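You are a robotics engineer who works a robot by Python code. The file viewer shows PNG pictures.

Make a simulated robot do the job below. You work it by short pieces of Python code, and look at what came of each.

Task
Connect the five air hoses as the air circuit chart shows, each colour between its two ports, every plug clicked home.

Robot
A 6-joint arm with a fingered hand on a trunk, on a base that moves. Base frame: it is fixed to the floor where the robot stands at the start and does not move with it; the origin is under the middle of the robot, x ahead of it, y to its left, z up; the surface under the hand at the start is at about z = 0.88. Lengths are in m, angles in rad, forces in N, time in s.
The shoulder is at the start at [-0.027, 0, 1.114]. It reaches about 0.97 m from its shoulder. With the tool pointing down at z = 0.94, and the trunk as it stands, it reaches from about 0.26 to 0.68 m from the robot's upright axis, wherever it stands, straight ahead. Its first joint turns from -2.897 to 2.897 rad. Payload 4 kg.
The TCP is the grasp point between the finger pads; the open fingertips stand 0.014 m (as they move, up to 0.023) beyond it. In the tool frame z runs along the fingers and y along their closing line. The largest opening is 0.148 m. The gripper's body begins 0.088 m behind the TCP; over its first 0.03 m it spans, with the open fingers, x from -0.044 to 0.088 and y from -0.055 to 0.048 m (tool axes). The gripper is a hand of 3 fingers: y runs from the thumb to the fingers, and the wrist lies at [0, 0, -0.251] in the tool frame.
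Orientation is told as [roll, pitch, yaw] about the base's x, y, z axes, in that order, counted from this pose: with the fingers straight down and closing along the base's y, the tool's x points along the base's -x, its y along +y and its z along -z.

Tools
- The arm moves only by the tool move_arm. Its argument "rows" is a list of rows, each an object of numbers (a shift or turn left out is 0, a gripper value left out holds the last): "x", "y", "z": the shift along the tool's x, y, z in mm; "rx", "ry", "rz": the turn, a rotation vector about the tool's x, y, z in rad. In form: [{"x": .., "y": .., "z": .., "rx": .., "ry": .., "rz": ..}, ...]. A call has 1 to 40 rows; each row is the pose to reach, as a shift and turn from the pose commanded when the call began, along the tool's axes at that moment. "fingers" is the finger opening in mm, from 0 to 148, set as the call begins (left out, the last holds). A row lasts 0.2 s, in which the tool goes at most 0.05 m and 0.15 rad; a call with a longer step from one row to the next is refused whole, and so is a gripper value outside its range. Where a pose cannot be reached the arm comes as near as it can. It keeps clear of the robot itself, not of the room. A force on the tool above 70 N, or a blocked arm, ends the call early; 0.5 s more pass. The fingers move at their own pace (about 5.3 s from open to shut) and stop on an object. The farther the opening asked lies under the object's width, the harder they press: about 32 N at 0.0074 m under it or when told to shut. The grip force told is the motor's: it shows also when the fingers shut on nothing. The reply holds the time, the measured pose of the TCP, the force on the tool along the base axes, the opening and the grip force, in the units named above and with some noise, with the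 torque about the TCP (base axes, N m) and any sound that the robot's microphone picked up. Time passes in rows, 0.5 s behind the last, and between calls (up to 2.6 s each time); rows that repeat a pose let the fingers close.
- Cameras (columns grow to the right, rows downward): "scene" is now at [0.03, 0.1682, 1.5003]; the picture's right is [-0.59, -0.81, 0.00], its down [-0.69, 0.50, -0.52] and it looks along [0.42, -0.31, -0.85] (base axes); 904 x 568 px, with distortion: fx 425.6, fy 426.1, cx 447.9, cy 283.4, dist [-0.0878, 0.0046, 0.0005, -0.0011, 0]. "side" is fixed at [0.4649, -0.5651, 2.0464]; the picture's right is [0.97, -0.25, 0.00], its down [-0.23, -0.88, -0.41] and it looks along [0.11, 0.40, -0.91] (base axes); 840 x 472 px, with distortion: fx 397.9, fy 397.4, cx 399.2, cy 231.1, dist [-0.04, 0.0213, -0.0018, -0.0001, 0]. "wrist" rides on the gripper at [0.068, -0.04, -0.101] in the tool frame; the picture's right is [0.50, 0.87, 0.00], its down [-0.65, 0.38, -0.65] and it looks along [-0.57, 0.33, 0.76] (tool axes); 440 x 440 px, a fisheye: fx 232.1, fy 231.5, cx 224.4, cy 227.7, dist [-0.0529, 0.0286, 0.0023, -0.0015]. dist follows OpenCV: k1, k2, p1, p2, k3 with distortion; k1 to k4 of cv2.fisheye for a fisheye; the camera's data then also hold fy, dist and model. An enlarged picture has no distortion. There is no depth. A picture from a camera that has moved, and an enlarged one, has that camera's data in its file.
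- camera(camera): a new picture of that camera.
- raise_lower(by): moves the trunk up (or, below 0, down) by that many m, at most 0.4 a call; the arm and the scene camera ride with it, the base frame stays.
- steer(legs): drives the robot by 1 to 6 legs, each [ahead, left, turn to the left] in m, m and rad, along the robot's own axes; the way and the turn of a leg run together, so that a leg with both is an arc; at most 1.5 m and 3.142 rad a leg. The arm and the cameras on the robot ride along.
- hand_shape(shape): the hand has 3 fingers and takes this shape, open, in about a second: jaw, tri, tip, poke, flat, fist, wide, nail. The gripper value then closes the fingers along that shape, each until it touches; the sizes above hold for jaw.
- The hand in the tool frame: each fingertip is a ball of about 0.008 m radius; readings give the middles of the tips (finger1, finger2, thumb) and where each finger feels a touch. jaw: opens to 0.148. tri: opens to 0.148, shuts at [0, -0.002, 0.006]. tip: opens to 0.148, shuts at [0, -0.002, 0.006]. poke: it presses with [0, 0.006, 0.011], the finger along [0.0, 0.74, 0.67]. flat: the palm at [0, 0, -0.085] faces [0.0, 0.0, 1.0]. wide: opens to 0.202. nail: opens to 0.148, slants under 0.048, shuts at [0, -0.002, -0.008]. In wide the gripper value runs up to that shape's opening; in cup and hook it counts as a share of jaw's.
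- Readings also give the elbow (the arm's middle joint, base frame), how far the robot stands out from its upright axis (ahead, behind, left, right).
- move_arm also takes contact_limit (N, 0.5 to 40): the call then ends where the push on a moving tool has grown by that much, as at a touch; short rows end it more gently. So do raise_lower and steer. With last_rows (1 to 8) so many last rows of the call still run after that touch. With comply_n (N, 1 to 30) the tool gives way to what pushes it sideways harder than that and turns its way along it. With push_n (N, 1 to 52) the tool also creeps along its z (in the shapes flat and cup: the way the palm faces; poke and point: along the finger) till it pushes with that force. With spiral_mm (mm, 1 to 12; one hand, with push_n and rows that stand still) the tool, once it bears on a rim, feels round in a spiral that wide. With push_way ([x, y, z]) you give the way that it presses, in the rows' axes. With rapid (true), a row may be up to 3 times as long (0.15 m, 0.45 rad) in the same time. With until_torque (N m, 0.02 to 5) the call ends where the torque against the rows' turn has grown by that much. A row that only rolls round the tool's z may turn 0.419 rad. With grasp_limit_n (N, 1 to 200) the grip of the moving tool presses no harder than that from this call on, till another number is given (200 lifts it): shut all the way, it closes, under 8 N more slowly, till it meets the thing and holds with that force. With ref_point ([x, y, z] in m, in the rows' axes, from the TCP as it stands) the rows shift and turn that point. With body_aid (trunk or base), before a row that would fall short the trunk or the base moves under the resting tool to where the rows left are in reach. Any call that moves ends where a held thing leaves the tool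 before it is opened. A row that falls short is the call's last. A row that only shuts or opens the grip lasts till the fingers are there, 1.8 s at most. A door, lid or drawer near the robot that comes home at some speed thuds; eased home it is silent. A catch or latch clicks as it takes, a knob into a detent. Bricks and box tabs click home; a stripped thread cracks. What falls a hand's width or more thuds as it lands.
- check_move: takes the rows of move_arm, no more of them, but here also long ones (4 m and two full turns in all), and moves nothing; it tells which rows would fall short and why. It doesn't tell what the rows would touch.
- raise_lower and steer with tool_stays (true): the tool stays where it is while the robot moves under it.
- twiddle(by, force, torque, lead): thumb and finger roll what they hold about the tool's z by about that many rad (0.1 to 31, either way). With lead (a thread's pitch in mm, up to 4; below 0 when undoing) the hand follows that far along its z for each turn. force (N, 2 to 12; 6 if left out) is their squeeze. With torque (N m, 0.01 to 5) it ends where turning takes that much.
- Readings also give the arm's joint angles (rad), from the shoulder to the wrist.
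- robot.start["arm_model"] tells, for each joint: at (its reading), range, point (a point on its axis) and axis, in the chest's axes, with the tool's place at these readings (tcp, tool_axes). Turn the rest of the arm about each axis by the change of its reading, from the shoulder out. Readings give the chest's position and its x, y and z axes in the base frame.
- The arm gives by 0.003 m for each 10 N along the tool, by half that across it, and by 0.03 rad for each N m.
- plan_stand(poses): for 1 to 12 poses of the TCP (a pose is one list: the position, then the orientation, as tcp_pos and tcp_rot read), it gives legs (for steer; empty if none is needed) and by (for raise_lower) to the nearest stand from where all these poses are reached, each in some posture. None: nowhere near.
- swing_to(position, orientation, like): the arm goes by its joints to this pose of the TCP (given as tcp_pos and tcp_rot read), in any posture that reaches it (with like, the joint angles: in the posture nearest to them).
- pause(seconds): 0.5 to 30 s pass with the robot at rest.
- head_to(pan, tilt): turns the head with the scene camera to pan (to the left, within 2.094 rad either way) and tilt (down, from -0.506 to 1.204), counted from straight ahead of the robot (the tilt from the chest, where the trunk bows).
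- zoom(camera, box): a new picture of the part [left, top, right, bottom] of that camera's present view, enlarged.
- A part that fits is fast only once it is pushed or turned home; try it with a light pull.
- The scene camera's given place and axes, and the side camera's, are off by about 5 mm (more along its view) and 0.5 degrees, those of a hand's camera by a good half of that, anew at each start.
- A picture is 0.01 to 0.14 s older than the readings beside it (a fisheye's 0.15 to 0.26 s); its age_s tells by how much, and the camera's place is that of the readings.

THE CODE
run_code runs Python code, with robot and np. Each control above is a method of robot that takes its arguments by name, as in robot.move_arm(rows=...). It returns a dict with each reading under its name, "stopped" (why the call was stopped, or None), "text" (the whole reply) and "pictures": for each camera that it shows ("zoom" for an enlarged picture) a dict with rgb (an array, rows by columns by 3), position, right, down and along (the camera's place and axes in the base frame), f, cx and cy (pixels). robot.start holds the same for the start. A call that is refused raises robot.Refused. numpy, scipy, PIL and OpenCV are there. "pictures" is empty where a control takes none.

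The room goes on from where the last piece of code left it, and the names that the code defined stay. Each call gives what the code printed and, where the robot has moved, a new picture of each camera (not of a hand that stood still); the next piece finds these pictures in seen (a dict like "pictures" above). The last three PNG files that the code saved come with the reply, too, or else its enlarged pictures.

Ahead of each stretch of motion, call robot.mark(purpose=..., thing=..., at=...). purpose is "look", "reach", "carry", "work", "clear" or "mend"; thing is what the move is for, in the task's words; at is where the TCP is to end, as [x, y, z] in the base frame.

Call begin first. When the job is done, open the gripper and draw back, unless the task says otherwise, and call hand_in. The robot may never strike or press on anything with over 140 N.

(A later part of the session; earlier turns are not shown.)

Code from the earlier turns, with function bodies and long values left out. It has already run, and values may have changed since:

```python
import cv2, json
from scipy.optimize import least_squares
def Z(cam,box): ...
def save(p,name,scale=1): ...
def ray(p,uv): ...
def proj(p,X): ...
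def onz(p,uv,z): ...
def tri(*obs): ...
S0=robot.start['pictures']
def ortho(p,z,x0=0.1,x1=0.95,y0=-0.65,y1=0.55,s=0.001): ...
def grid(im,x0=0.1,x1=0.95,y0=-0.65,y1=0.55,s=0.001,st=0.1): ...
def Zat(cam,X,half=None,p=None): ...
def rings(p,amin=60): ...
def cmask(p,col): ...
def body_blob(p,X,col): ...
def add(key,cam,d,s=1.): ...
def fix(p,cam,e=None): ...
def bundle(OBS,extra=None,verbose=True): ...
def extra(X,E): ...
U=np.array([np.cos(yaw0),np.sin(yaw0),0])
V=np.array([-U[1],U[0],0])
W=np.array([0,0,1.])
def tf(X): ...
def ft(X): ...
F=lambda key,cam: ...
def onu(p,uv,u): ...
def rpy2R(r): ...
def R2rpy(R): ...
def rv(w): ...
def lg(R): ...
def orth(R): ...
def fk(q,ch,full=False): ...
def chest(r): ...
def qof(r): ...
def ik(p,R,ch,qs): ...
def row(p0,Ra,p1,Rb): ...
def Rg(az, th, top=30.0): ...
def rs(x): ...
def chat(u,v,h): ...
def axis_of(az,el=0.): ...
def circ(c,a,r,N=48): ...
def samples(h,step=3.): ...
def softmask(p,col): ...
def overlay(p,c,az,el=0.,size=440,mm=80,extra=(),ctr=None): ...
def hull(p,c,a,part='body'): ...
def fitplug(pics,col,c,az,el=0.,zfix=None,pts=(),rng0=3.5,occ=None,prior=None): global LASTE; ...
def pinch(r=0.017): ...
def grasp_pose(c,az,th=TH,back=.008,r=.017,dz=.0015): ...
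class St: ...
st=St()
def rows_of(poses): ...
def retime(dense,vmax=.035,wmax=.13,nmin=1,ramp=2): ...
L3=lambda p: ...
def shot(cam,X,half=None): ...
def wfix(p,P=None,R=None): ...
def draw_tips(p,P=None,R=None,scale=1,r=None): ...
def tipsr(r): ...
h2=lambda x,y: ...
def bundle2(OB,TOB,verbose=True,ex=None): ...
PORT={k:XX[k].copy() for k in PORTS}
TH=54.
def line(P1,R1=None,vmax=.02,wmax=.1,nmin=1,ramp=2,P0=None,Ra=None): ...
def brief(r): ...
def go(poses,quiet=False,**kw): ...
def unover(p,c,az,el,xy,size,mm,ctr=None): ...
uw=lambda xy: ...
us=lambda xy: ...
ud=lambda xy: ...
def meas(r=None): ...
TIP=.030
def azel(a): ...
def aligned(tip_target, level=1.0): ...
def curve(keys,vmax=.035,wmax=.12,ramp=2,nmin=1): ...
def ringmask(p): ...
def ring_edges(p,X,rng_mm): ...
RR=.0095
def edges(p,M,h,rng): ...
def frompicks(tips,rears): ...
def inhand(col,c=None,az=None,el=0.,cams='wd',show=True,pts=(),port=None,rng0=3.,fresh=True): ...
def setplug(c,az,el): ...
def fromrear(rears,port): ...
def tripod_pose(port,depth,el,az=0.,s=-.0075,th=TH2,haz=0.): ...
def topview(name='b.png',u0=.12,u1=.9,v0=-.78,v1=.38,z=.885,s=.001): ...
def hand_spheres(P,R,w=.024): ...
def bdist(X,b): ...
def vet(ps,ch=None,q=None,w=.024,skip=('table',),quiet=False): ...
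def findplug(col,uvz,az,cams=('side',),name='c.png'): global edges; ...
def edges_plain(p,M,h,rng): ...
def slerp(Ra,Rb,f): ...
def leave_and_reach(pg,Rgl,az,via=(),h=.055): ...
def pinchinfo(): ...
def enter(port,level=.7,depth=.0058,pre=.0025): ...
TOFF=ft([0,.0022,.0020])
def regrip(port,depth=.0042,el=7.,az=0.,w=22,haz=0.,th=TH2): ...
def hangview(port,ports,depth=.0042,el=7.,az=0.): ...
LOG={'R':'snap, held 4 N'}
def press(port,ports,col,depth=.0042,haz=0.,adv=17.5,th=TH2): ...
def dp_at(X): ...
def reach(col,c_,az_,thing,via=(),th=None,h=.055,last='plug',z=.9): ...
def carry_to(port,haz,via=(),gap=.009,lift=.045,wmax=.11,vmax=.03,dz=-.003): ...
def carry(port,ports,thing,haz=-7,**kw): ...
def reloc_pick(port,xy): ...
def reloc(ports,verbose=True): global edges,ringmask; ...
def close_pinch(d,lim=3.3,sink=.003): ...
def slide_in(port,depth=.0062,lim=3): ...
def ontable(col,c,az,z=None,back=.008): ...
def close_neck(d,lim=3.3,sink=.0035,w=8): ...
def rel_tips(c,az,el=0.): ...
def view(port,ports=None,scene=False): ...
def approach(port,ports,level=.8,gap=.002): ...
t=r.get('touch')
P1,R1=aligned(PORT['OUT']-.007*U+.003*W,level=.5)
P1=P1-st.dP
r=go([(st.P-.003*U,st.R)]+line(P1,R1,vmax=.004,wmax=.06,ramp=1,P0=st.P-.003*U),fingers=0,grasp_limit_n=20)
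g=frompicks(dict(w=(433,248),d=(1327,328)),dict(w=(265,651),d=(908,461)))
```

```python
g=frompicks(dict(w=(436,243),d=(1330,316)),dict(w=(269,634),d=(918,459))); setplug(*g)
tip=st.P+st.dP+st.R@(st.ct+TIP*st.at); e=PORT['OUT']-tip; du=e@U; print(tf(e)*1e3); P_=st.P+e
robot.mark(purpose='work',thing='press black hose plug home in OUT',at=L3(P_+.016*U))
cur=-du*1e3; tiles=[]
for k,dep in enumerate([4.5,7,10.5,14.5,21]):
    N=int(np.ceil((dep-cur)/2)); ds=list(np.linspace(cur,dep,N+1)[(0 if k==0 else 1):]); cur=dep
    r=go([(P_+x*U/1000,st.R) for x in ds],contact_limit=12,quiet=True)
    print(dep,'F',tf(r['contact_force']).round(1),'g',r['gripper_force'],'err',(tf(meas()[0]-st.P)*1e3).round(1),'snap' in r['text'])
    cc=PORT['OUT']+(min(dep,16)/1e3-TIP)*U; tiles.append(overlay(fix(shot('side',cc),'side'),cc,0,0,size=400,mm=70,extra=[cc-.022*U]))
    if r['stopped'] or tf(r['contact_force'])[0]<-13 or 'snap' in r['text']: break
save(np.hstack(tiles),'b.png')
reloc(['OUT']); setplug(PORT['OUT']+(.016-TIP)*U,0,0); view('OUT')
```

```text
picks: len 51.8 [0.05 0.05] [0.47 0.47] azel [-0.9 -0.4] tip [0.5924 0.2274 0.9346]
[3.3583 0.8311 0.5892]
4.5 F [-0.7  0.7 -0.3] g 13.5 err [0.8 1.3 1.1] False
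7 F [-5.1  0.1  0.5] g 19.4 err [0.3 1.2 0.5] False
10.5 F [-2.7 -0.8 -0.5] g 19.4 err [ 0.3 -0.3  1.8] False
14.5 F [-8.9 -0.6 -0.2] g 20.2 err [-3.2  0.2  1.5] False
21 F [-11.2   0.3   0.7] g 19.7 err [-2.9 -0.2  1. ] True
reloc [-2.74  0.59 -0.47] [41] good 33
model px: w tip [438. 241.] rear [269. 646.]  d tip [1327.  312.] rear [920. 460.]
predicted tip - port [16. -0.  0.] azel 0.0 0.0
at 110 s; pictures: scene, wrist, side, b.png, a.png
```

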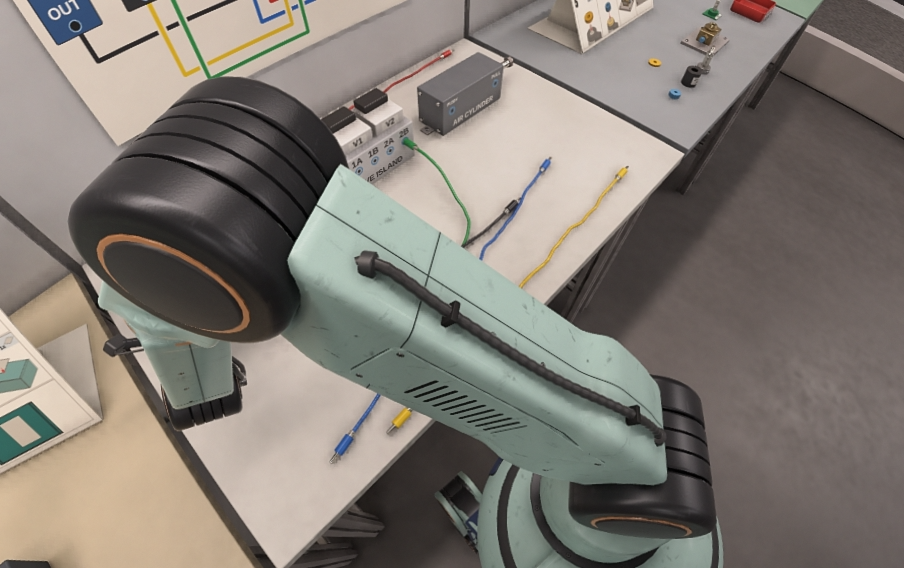

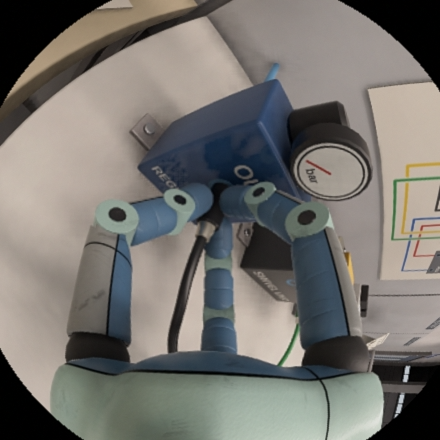

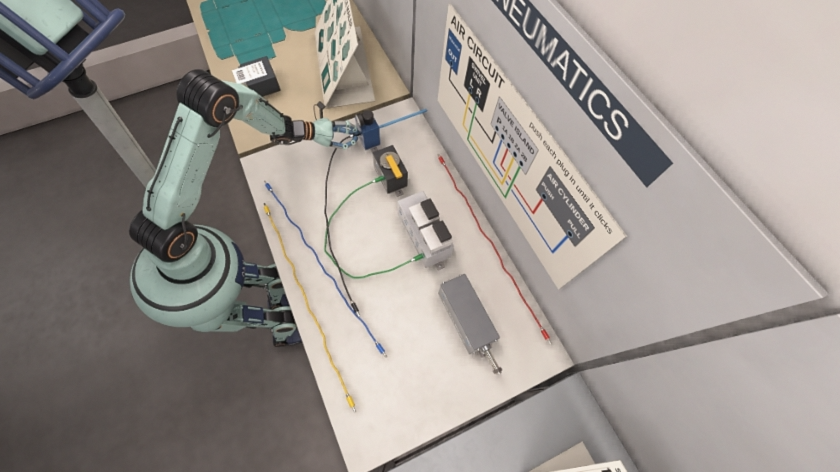

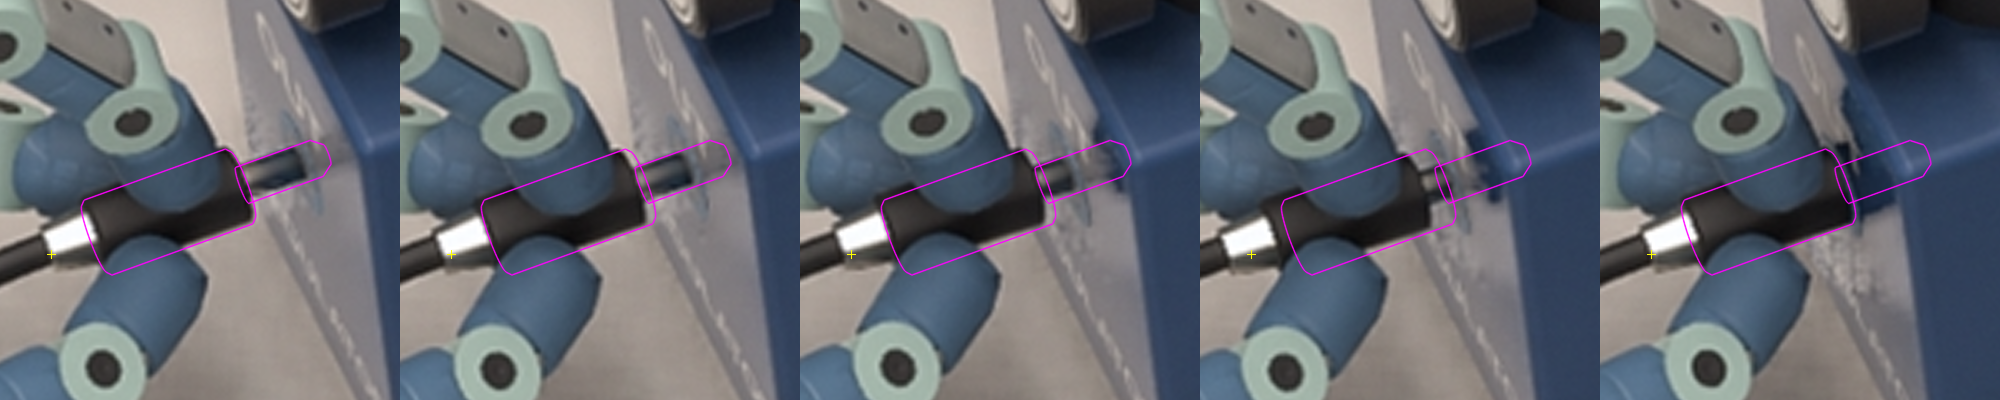

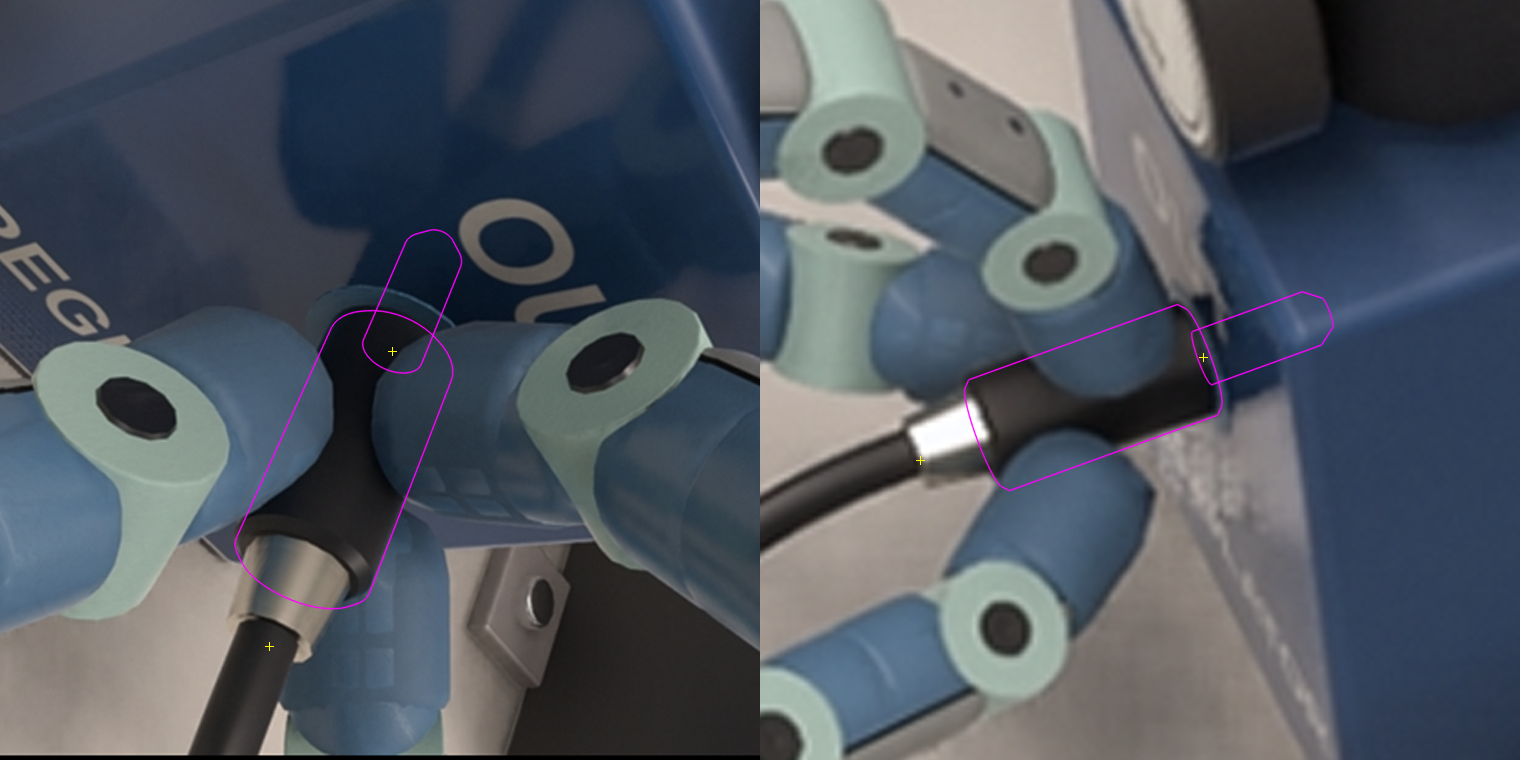

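```python
def pull(port,col):
    Fu=tf(st.last['contact_force'])[0]; back=(-Fu*.42+3.0)/1000; P_=st.P.copy()
    robot.mark(purpose='work',thing='light pull on %s hose plug in %s'%(col,port),at=L3(P_-back*U))
    r=go([(P_-back*f*U,st.R) for f in [.4,.8,1]]); LOG[port]='snap, pull %.1f N'%tf(r['contact_force'])[0]
pull('OUT','black')
cc=PORT['OUT']+(.016-TIP)*U; save(overlay(fix(shot('side',cc),'side'),cc,0,0,size=600,mm=90,extra=[cc-.022*U]),'a.png')
topview()
def topzoom(uv,name='c.png',half=.12,cam='side',z=.885,s=.0003):
    X0=ft([uv[0],uv[1],z]); p=fix(shot(cam,X0,half=90),cam); u1=uv[0]+half; v1=uv[1]+half*1.4
    A,B=np.meshgrid(np.arange(u1,uv[0]-half,-s),np.arange(v1,uv[1]-half*1.4,-s),indexing='ij'); m=proj(p,ft(np.c_[A.ravel(),B.ravel(),np.full(A.size,z)])).reshape(A.shape+(2,)).astype(np.float32)
    out=cv2.remap(np.asarray(p['rgb']).astype(np.uint8),m[...,0],m[...,1],cv2.INTER_CUBIC); im=out.copy()
    for x in np.arange(np.ceil((uv[0]-half)*50)/50,u1,.02):
        r_=int(round((u1-x)/s));cv2.line(im,(0,r_),(im.shape[1],r_),(0,200,200),1);cv2.putText(im,'%.2f'%x,(2,r_-2),0,0.4,(255,0,0),1)
    for y in np.arange(np.ceil((uv[1]-half*1.4)*50)/50,v1,.02):
        c_=int(round((v1-y)/s));cv2.line(im,(c_,0),(c_,im.shape[0]),(0,200,200),1);cv2.putText(im,'%.2f'%y,(c_+2,12),0,0.4,(255,0,0),1)
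    save(cv2.addWeighted(im,.5,out,.5,0),name)
topzoom((.36,-.31))
```

```text
t 111.1 tcp [0.575  0.2287 0.9416] err [3.6 0.4 0.6] rot [ 0.001  0.    -0.002] F [ 3.5 -0.4  0.2] w 0.0138 g 15.1 q [-0.76  0.67  1.98  0.9  -0.93  0.62]
    tips [[9.6, 4.9, 4.6], [-12.3, 5.7, 5.0], [-0.6, -13.4, 5.4]] touch [[0.0039, -0.0007, 0.0072], [-0.009, 0.0015, 0.004], [-0.0026, -0.0091, 0.0053]]
at 111 s; pictures: scene, wrist, side, a.png, b.png, c.png
```

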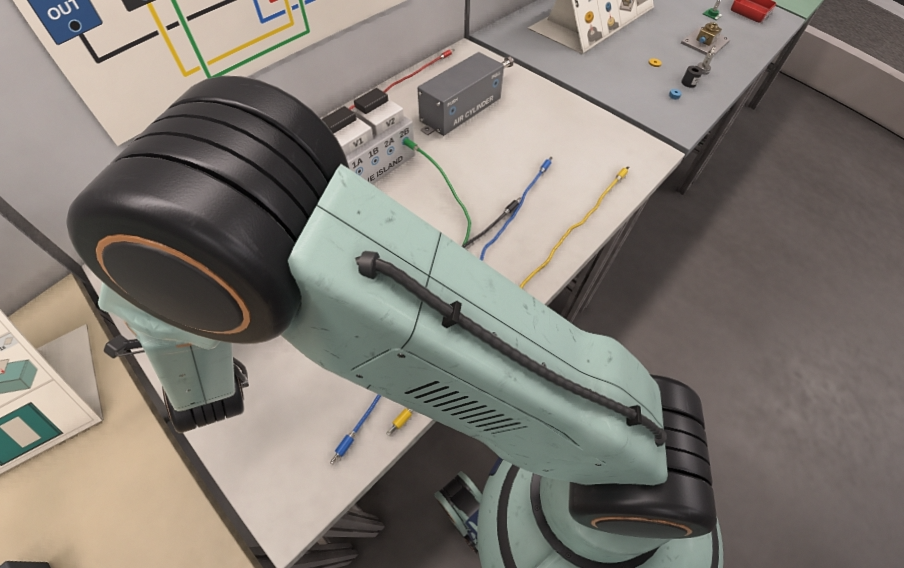

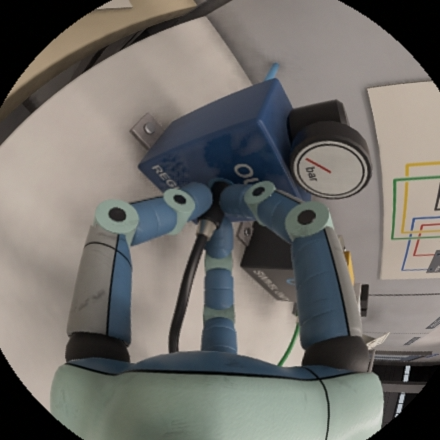

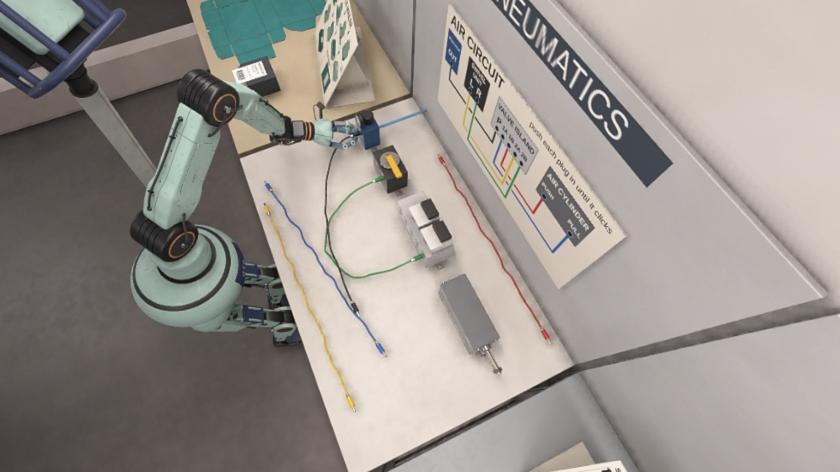

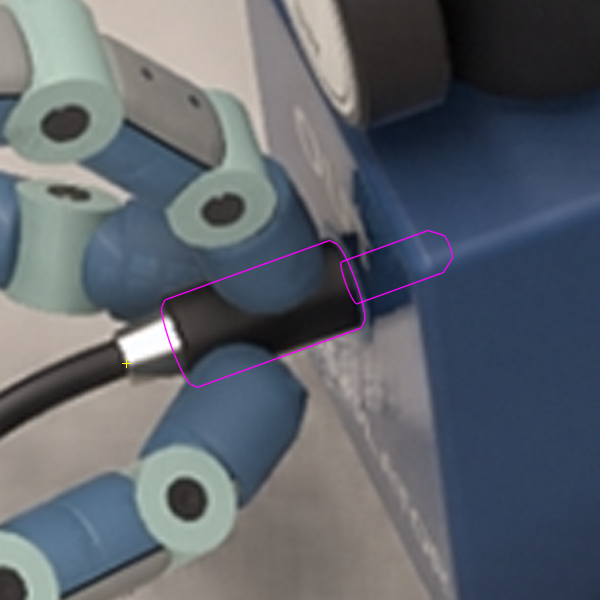

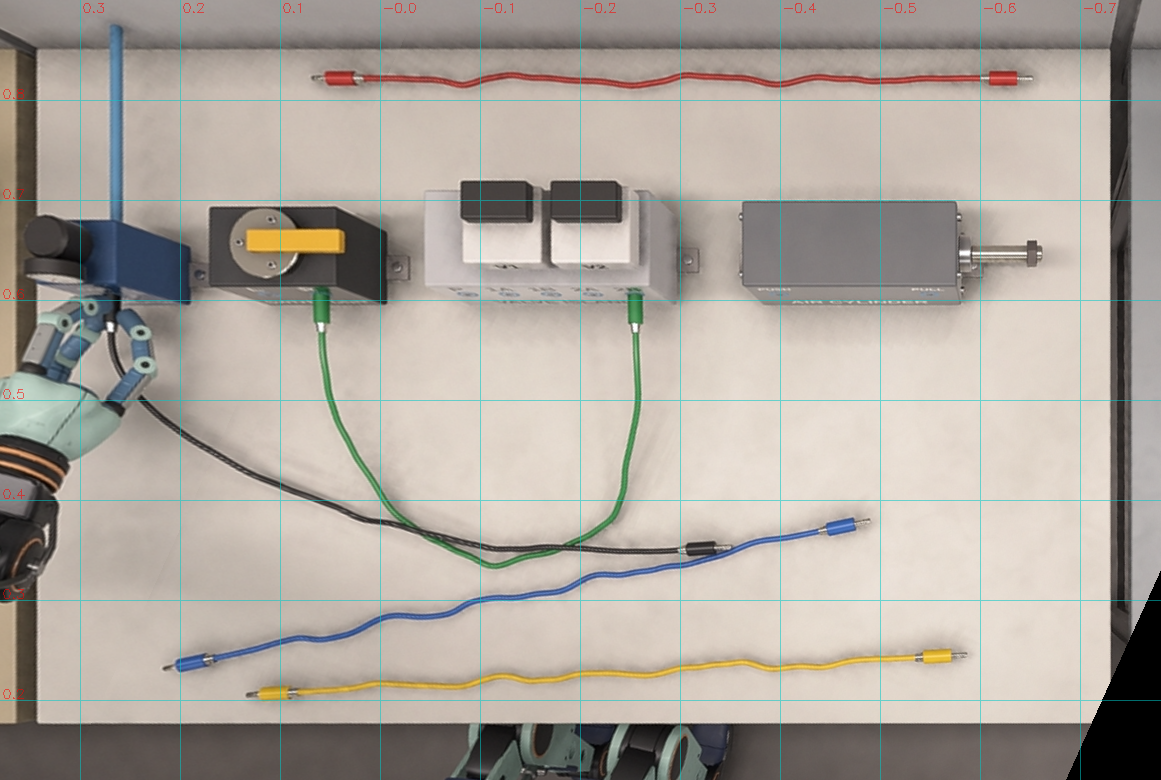

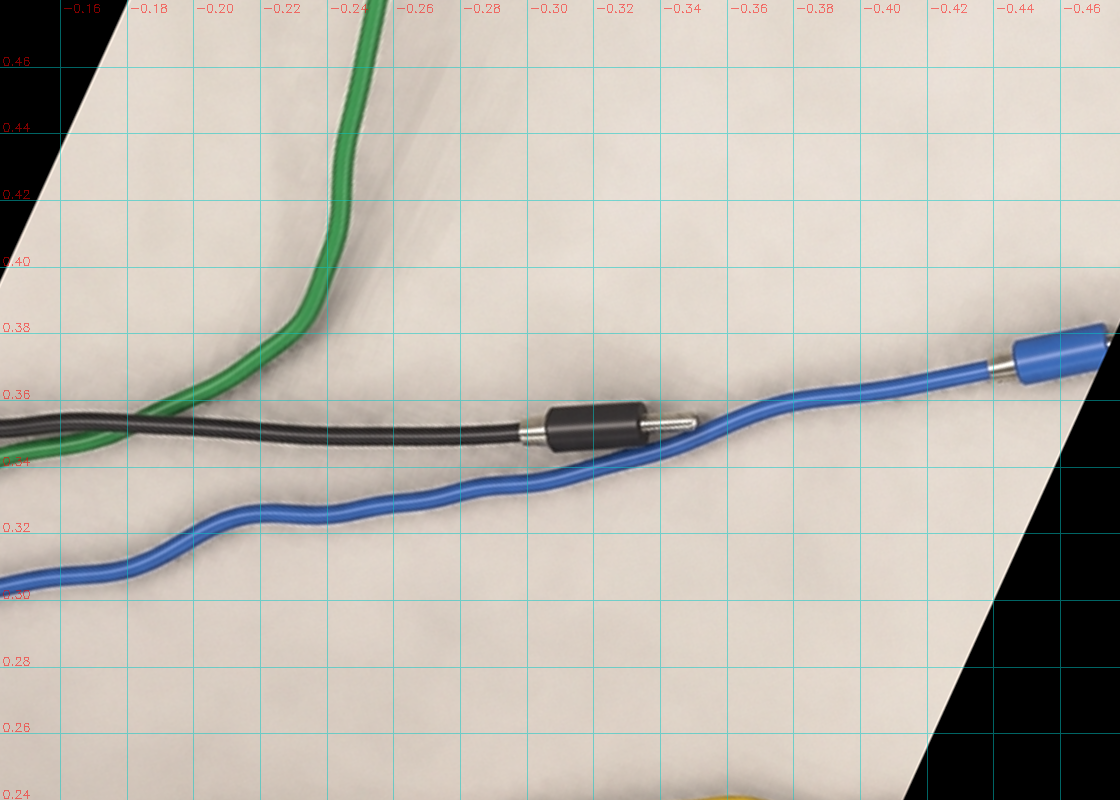

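```python
c_,az_=findplug('k',(.352,-.3205),-87.5,name='b.png')
def leave(keys,h=.055,haz=None,vmax=.04):
    haz=azel(st.R[:,2])[0] if haz is None else haz
    P_,R_=st.P.copy(),st.R.copy(); Pr=P_+.002*U
    st.P=Pr; ps=curve([(Pr-.018*U+h*W,Rg(haz,62))]+list(keys),vmax=vmax,wmax=.125,ramp=3); st.P=P_
    return [(Pr,R_)]*2,ps
dp=dp_at(c_)
pA,RA=grasp_pose(c_-dp+.0058*U,az_,50,back=.021); pA[2]=.9035
pB,RB=grasp_pose(c_-dp+.039*U,-84,TH,back=.019); pB[2]=.901
rel,ps=leave([(ft([.45,-.03,1.02]),Rg(-50,55)),(pA-.02*axis_of(az_)+.035*W,RA),(pA,RA)])
ps2=line(pB,RB,vmax=.008,P0=pA,Ra=RA,ramp=1); e=vet(ps+ps2)
if e[0]<1e-3 and e[1]<.45:
    robot.mark(purpose='clear',thing='black hose plug in OUT',at=L3(ps[2][0]))
    r=go(rel,fingers=24,grasp_limit_n=3.3,quiet=True)
    robot.mark(purpose='reach',thing='black hose, right plug (nudged clear of the blue hose)',at=L3(pB))
    r=go(ps+ps2); st.dP=dp
    topzoom((.37,-.31)); save(Z('wrist',[140,110,320,290]),'a.png',2)
```

```text
found k [ 0.3519 -0.3221  0.888 ] -86.4 [48] 0.03
rows 27 ik err 0.0000 max dq 0.18 qmin [-0.82  0.21  1.99  0.92 -0.95  0.43] qmax [ 0.13  0.65  2.37  1.58 -0.79  0.7 ] {'reg': (2, 'f1tip', 0), 'gauge': (4, 'f1tip', 1), 'table': (12, 'f2pip', 26)}
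t 117.9 tcp [ 0.3872 -0.3045  0.9028] err [-0.3  0.2  1.8] rot [ 0.001  0.004 -0.005] F [-2.2 -0.   3.4] w 0.0241 g 0.1 q [ 0.09  0.58  2.13  1.44 -0.86  0.69]
    tips [[17.4, 9.7, 6.1], [-16.8, 12.3, 6.2], [-0.2, -20.5, 5.8]] touch None
at 118 s; pictures: scene, wrist, side, b.png, c.png, a.png
```

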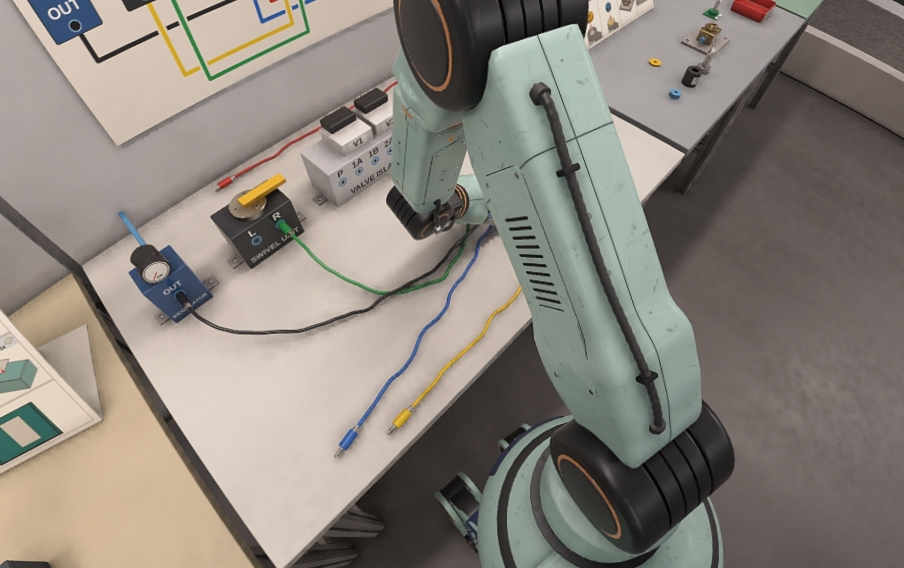

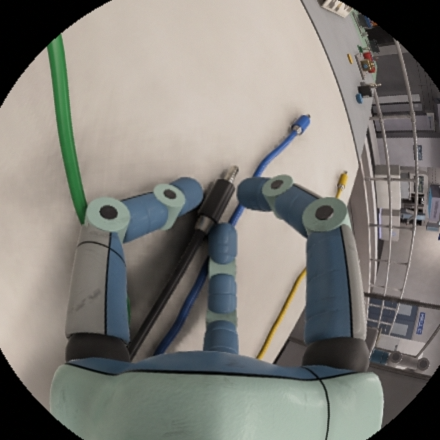

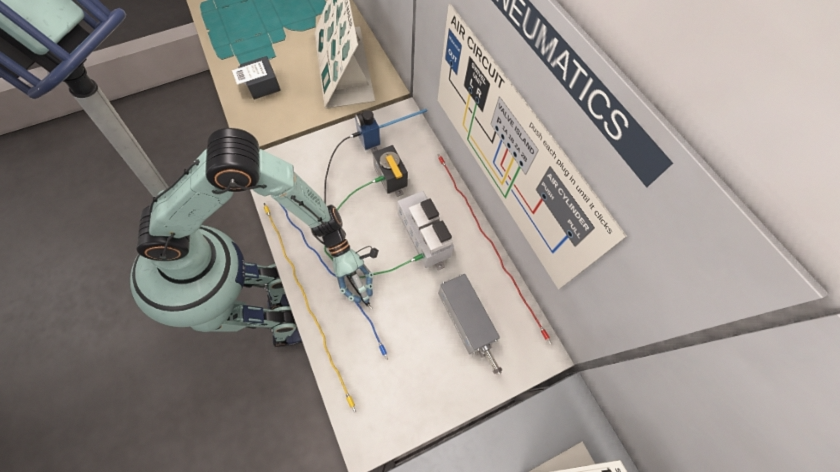

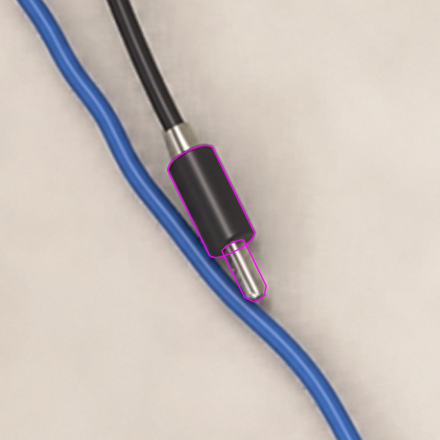

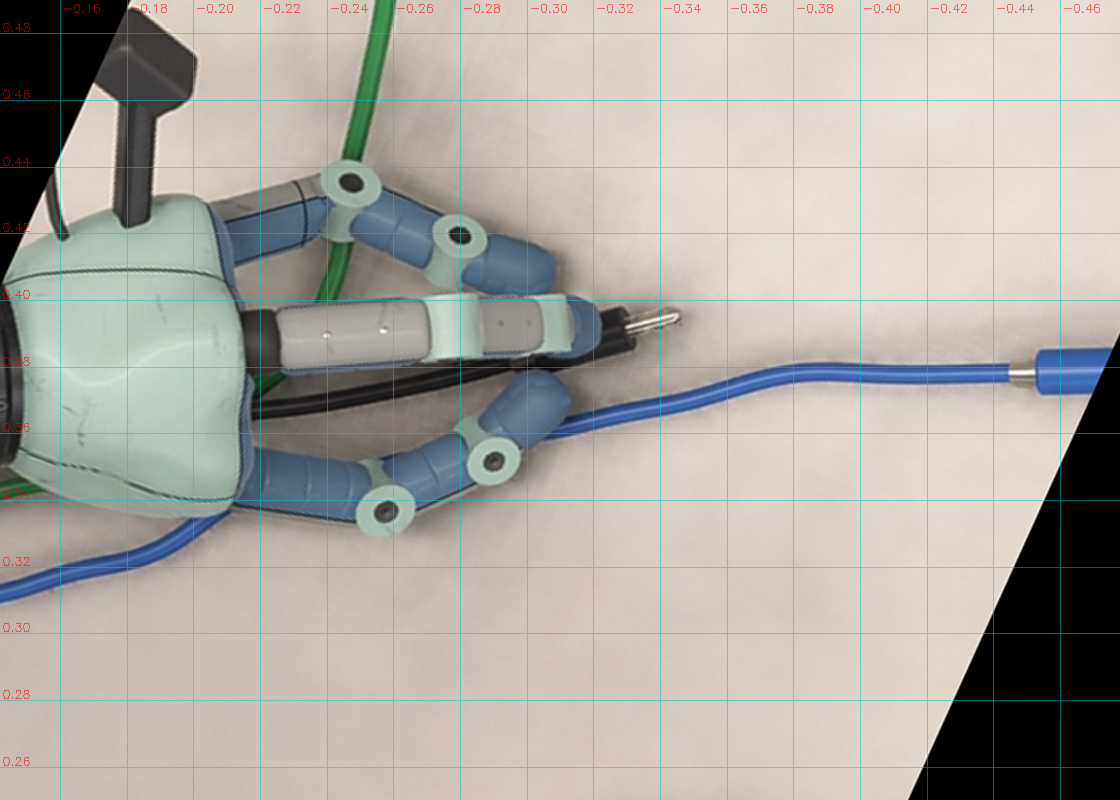

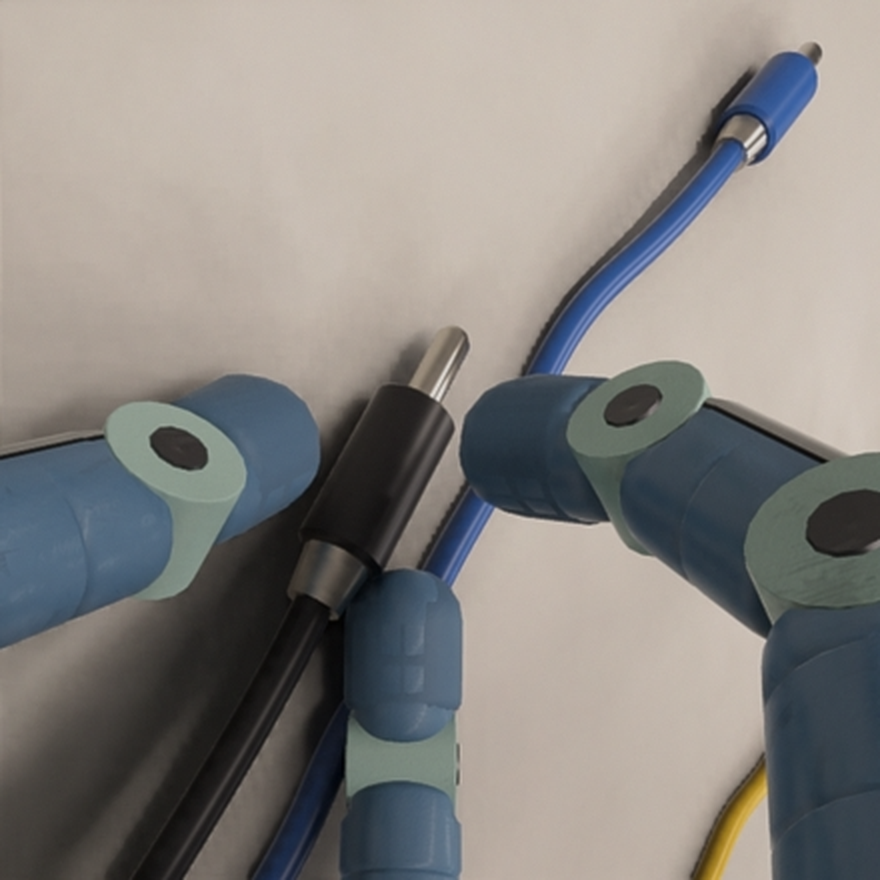

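```python
c,az,d=ontable('k',ft([.386,-.32,.8868]),-77,z=.8865,back=.0095)
def tip_pose(c,az,th,back,left,h):
    # lower fingertips (opening 24) at height h over the table (0.880 in commanded terms)
    R=Rg(az,th); a=axis_of(az); X=c-back*a+left*np.cross(W,a); X[2]=.8795+h
    return X-R@pinch(.02),R
k1=tip_pose(c,-80,42,.016,.005,.012)
c2=c+.022*U+.004*V
k2=tip_pose(c2,-72,42,.014,.005,.011)
k3=tip_pose(c2,-71,50,.011,.001,.0105)
ps=curve([k1,k2,k3],vmax=.008,wmax=.1,ramp=1); ps+=[ps[-1]]; e=vet(ps)
robot.mark(purpose='reach',thing='black hose, right plug (nudged clear of the blue hose)',at=L3(k3[0]))
r=go(ps); topzoom((.39,-.31),name='b.png'); c,az,d=ontable('k',c2,-70,z=.8865,back=.0095)
```

```text
on table [ 0.3861 -0.3173  0.8865] -65.2 [41] 0.24 hand should go: along 3.5 left -5.7
rows 9 ik err 0.0000 max dq 0.16 qmin [ 0.11  0.48  2.14  1.14 -0.8   0.47] qmax [ 0.19  0.56  2.2   1.5  -0.55  0.73] {'table': (14, 'thpip', 0)}
t 120.1 tcp [ 0.4071 -0.303   0.9026] err [1.1 1.3 1.1] rot [ 0.003 -0.003 -0.001] F [-0.  -0.2  0.4] w 0.0237 g 0.1 q [ 0.16  0.52  2.2   1.14 -0.71  0.73]
    tips [[17.4, 9.7, 6.1], [-18.0, 9.5, 6.7], [-0.2, -20.5, 5.8]] touch None
on table [ 0.4052 -0.3124  0.8865] -64.3 [39] 0.06 hand should go: along -1.2 left -4.6
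at 120 s; pictures: scene, wrist, side, b.png, c.png
```

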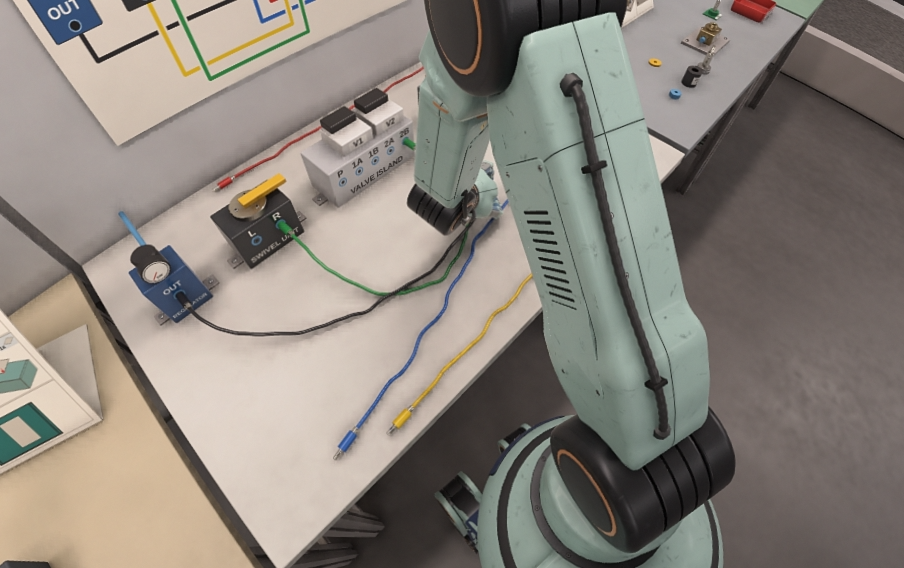

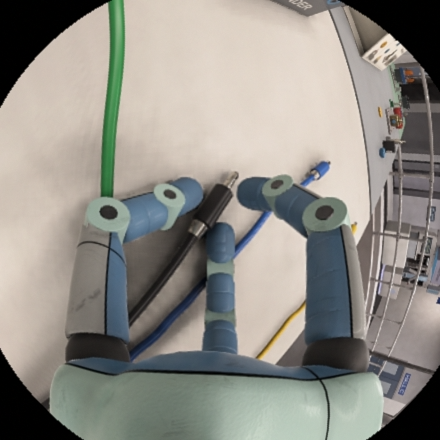

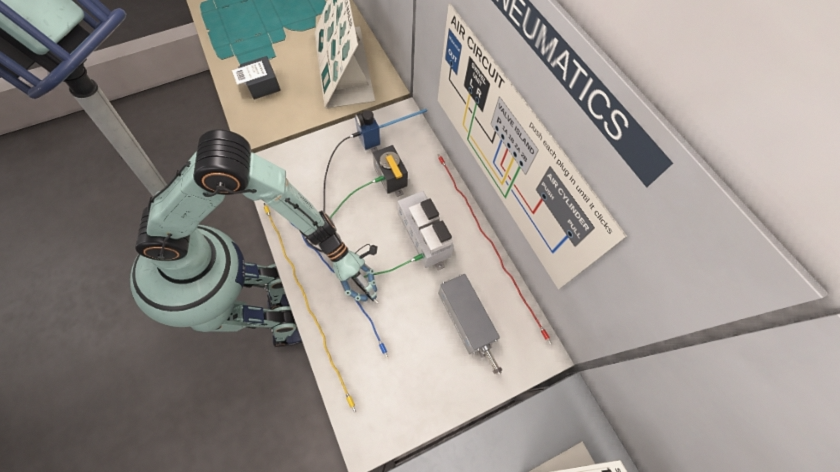

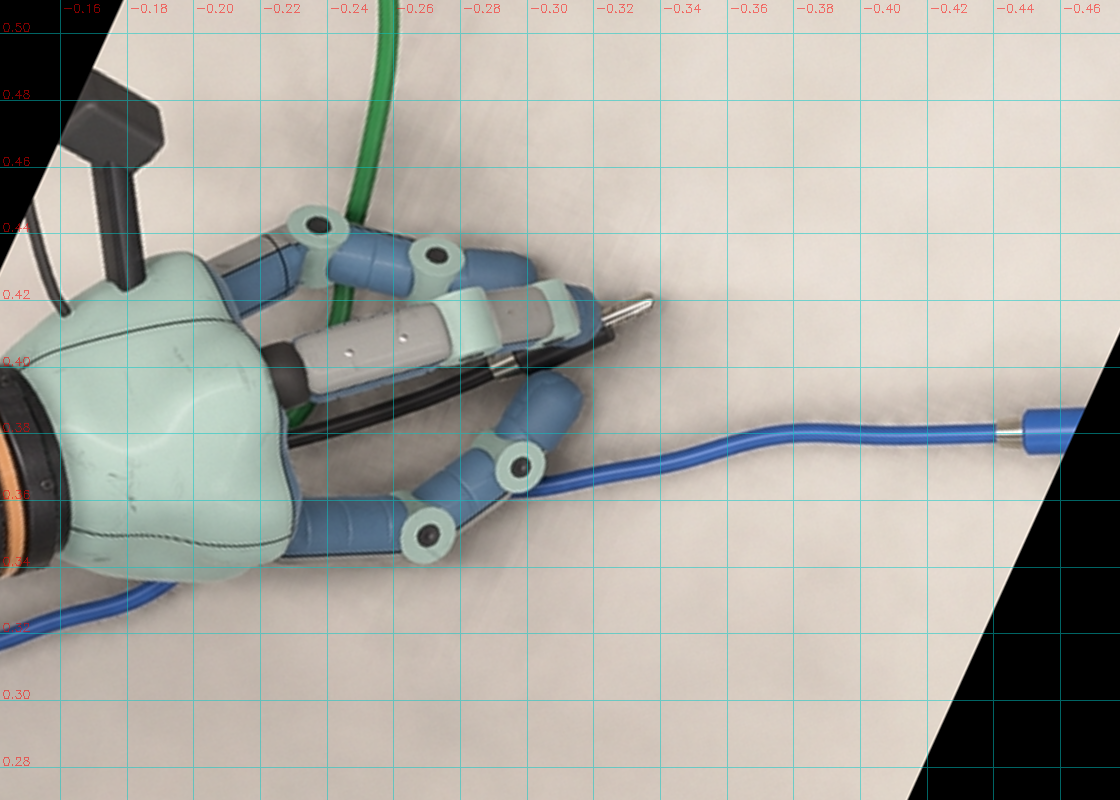

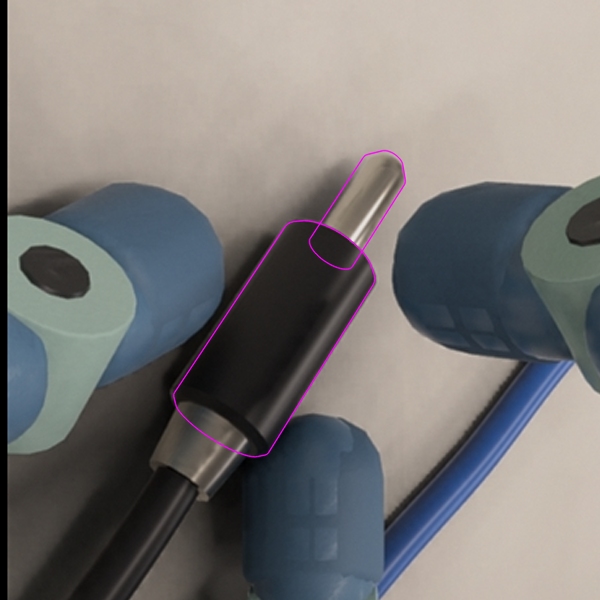

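```python
k=tip_pose(c,-65,52,.0105,.003,.009)
r=go([((st.P+k[0])/2,slerp(st.R,k[1],.5)),k],quiet=True)
def carry_to(port,haz,via=(),gap=.008,lift=.045,wmax=.11,vmax=.03,th=50,el=2.):
    R1=Rg(haz,th); tp=np.array(st.last['fingertips']); mid=(tp[1]+tp[2])/2; back=(st.ct-mid)@st.at
    a=axis_of(0,el); P1=PORT[port]-gap*U-(TIP+back)*a+.003*W-R1@mid-dp_at(PORT[port])
    ps=curve([(st.P+lift*W,slerp(st.R,R1,.04))]+list(via)+[(P1-.02*U+.004*W,slerp(R1,st.R,.03)),(P1,R1)],wmax=wmax,vmax=vmax,ramp=3)
    return ps+[ps[-1]],R1.T@a,mid+R1.T@(back*a-.003*W)
def carry(port,ports,thing,haz=-7,**kw):
    ps,at,ct=carry_to(port,haz,**kw); e=vet(ps,w=.012)
    if e[0]<1e-3 and e[1]<.45:
        robot.mark(purpose='carry',thing=thing,at=L3(ps[-1][0]))
        r=go(ps); st.at,st.ct=at,ct; st.dP=dp_at(PORT[port]); view(port,ports if not r['stopped'] else None)
if close_pinch(np.zeros(3),sink=.003):
    st.ct=st.ct+.0015*st.at
    carry('P',['P'],'black hose, right plug to valve island P',haz=-4,lift=.05,via=[(ft([.47,-.21,.972]),Rg(-35,52))])
```

```text
t 122.3 tcp [ 0.4063 -0.3011  0.899 ] err [2.2 1.9 1.9] rot [-0.    -0.005  0.   ] F [ 0.9 -0.6  2.4] w 0.0149 g 3.0 q [ 0.18  0.54  2.26  0.91 -0.75  0.86]
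    tips [[9.4, 4.9, 3.9], [-10.9, 8.5, 4.4], [0.1, -14.5, 4.9]] touch [None, [-0.0083, 0.0032, 0.006], [-0.0044, -0.0123, 0.0086]]
pinch dist 25.5 ok True
rows 16 ik err 0.0000 max dq 0.16 qmin [ 0.06  0.3   2.19 -0.33 -0.74  0.76] qmax [ 0.22  0.51  2.35  0.94 -0.5   1.22] {'valve': (24, 'f1tip', 14), 'table': (17, 'thpip', 0)}
t 125.7 tcp [ 0.5502 -0.1122  0.9447] err [1.1 0.7 0.9] rot [ 0.004 -0.003 -0.002] F [-0.7 -0.1  0. ] w 0.0149 g 3.4 q [ 0.09  0.42  2.18 -0.34 -0.5   1.23]
    tips [[9.4, 4.9, 3.9], [-10.9, 8.5, 4.4], [0.1, -14.5, 4.9]] touch [None, [-0.0096, 0.0028, 0.0063], [-0.004, -0.0089, 0.0063]]
reloc [-1.14  2.38  1.73] [120] good 120
model px: w tip [483. 241.] rear [195. 630.]  d tip [1324.  302.] rear [924. 472.]
predicted tip - port [-9.7  1.   0.9] azel 0.0 2.0
at 126 s; pictures: scene, wrist, side, a.png
```

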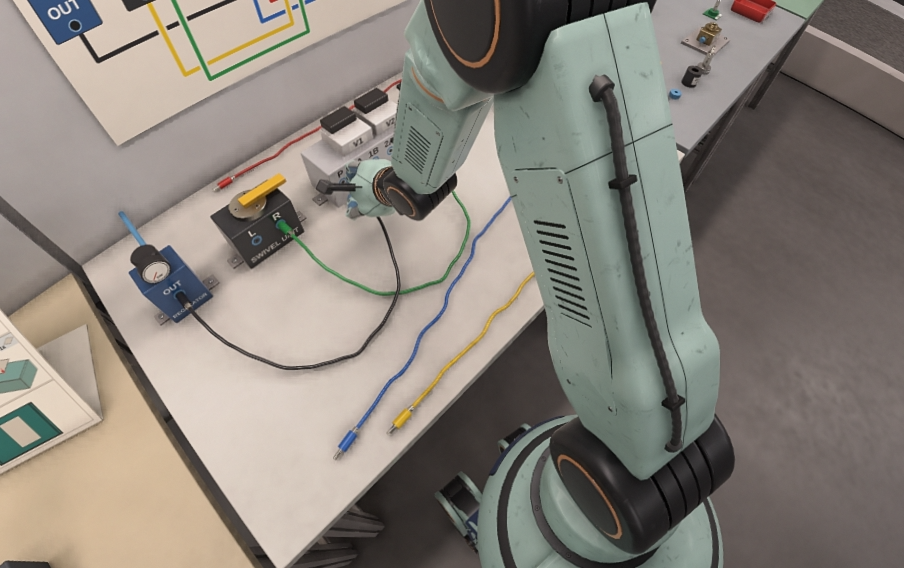

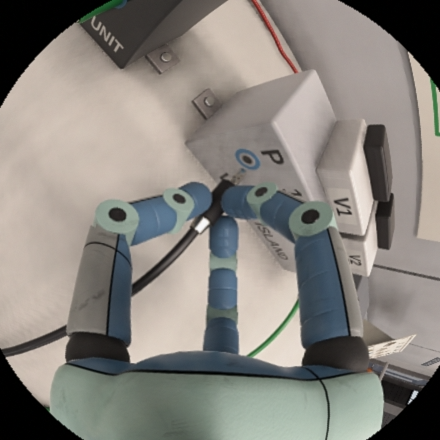

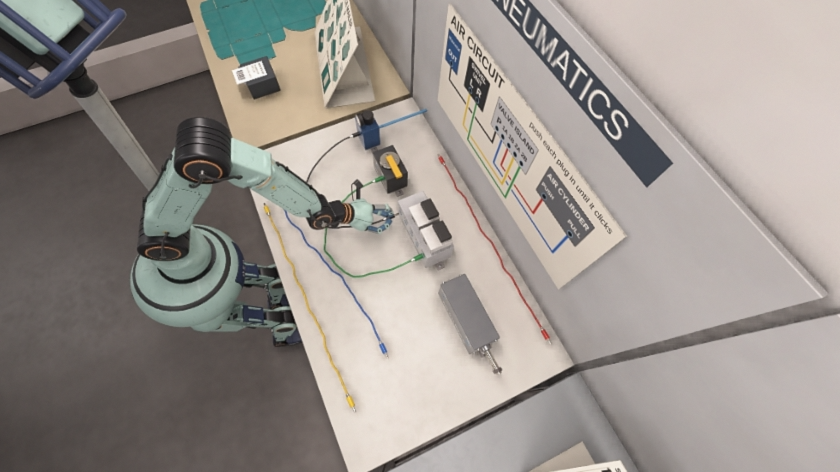

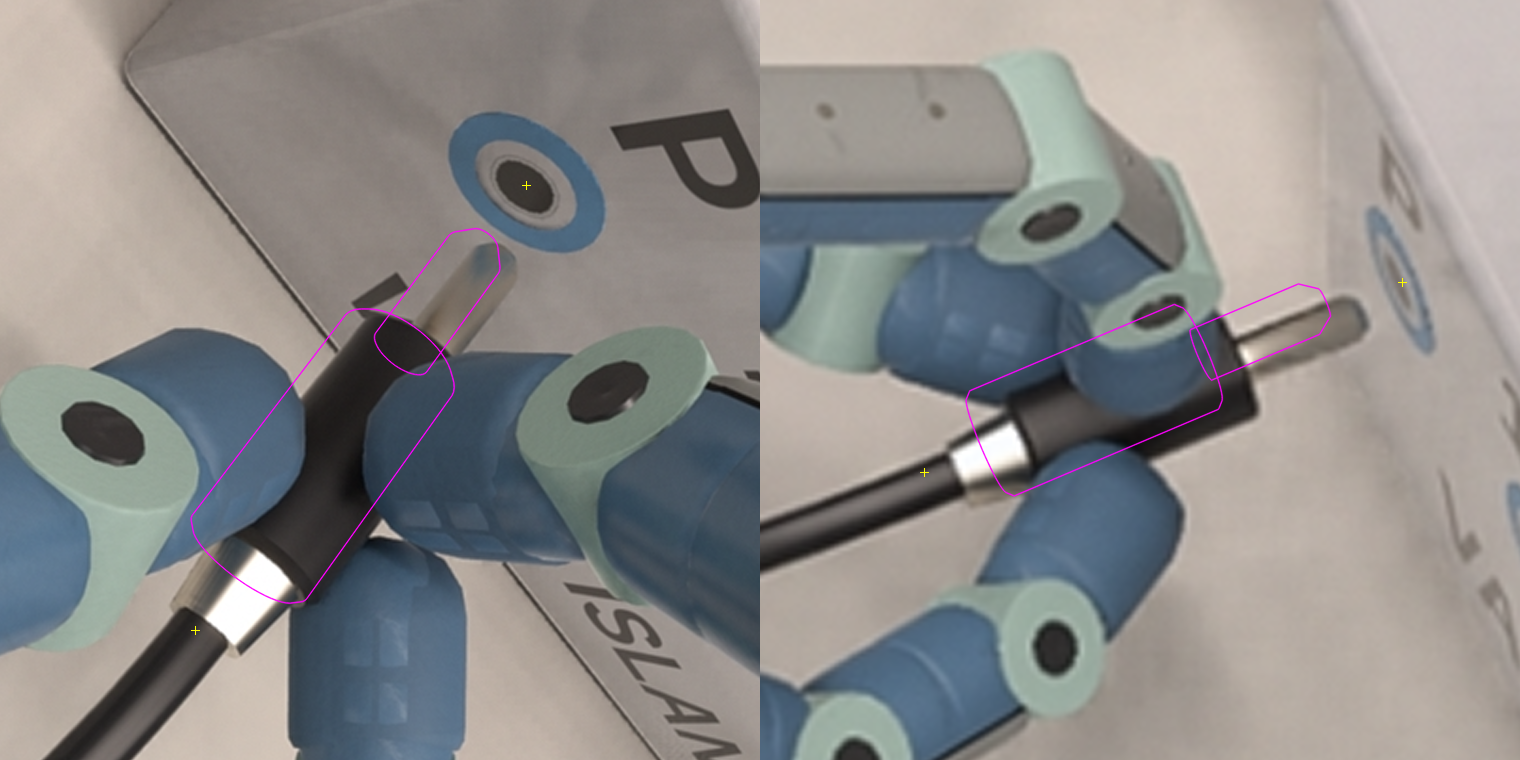

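```python
def _reloc(ports,verbose=True,init=None):
    full=fix(wfix(S0['wrist']),'wrist'); zs=[]
    for k in ports:
        u=proj(full,PORT[k]); zs.append(Z('wrist',[u[0]-40,u[1]-40,u[0]+40,u[1]+40]))
    cp=lambda z,x: fix(wfix(z,st.P+x[:3]/1000),'wrist'); best=None
    Fu=tf(st.last['contact_force'])[0]; x0=np.r_[dp_at(PORT[ports[0]])*1000+(Fu*.42*U if abs(Fu)>1.5 else 0),9.45]
    for x in [np.r_[st.dP*1000,9.45],x0.copy()]:
        for rng in [3,2,.8]:
            E=[]
            for z,k in zip(zs,ports):
                p=cp(z,x); s=p['f']/np.dot(PORT[k]-p['position'],p['along'])/1000
                E.append((edges(p,ringmask(p),cv2.convexHull(proj(p,circ(PORT[k],U,RR)).astype(np.float32)),max(2,rng*s)),s))
            def res(x):
                r=[]
                for z,k,(e,s) in zip(zs,ports,E):
                    h=cv2.convexHull(proj(cp(z,x),circ(PORT[k],U,x[3]/1000)).astype(np.float32)); r+=[cv2.pointPolygonTest(h,(float(q[0]),float(q[1])),True)/s/.15 for q in e]
                return np.array(r+list((x-x0)/[5,5,5,2])*60)
            so=least_squares(res,x,lambda x:np.array([(res(x+e)-res(x-e))/.04 for e in np.eye(4)*.02]).T,loss='soft_l1' if rng>1 else 'cauchy',max_nfev=15); x=so.x
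        m=sum(len(e[0]) for e in E); good=int((abs(so.fun[:m])<1.5).sum())
        if best is None or good>best[0]: best=(good,x,[len(e[0]) for e in E])
    st.dP=best[1][:3]/1000
    if verbose: print('reloc',tf(best[1][:3]).round(2),'r',best[1][3].round(2),best[2],'good',best[0])
    return st.dP
reloc(['P']); reloc_pick('P',(525,186))
g=frompicks(dict(w=(503,253),d=(1366,314)),dict(w=(207,627),d=(958,473))); setplug(*g); pinchinfo()
def approach(port,ports,level=1.,gap=.0015):
    P1,R1=aligned(PORT[port]-gap*U,level=level); P1=P1-st.dP
    robot.mark(purpose='work',thing='set the plug into port '+port,at=L3(P1+.007*U))
    r=go(line(P1,R1,vmax=.004,wmax=.06,ramp=1)); view(port,ports)
approach('P',['P'])
```

```text
reloc [0.07 1.48 0.36] r 9.36 [119] good 119
dP [0.17 1.5  0.43]
picks: len 52.3 [0.81 0.81] [0.76 0.76] azel [-2.1  1.9] tip [ 0.5894 -0.1141  0.9352]
pinch back 10.5, off (v,z) 1.1 2.8
t 126.7 tcp [ 0.556  -0.1119  0.9466] err [ 1.7 -0.1  1.3] rot [-0.001 -0.001 -0.003] F [ 0.4 -0.8 -1.4] w 0.0149 g 3.6 q [ 0.1   0.42  2.14 -0.45 -0.44  1.31]
    tips [[9.4, 4.9, 3.9], [-10.9, 8.5, 4.4], [0.1, -14.5, 4.9]] touch [None, [-0.0091, 0.0031, 0.0059], [-0.0032, -0.01, 0.0068]]
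reloc [1.42 1.16 1.63] r 9.43 [101] good 101
model px: w tip [485. 246.] rear [190. 622.]  d tip [1324.  305.] rear [923. 468.]
predicted tip - port [-0.2 -0.3  1.2] azel -0.0 0.0
at 127 s; pictures: scene, wrist, side, a.png
```

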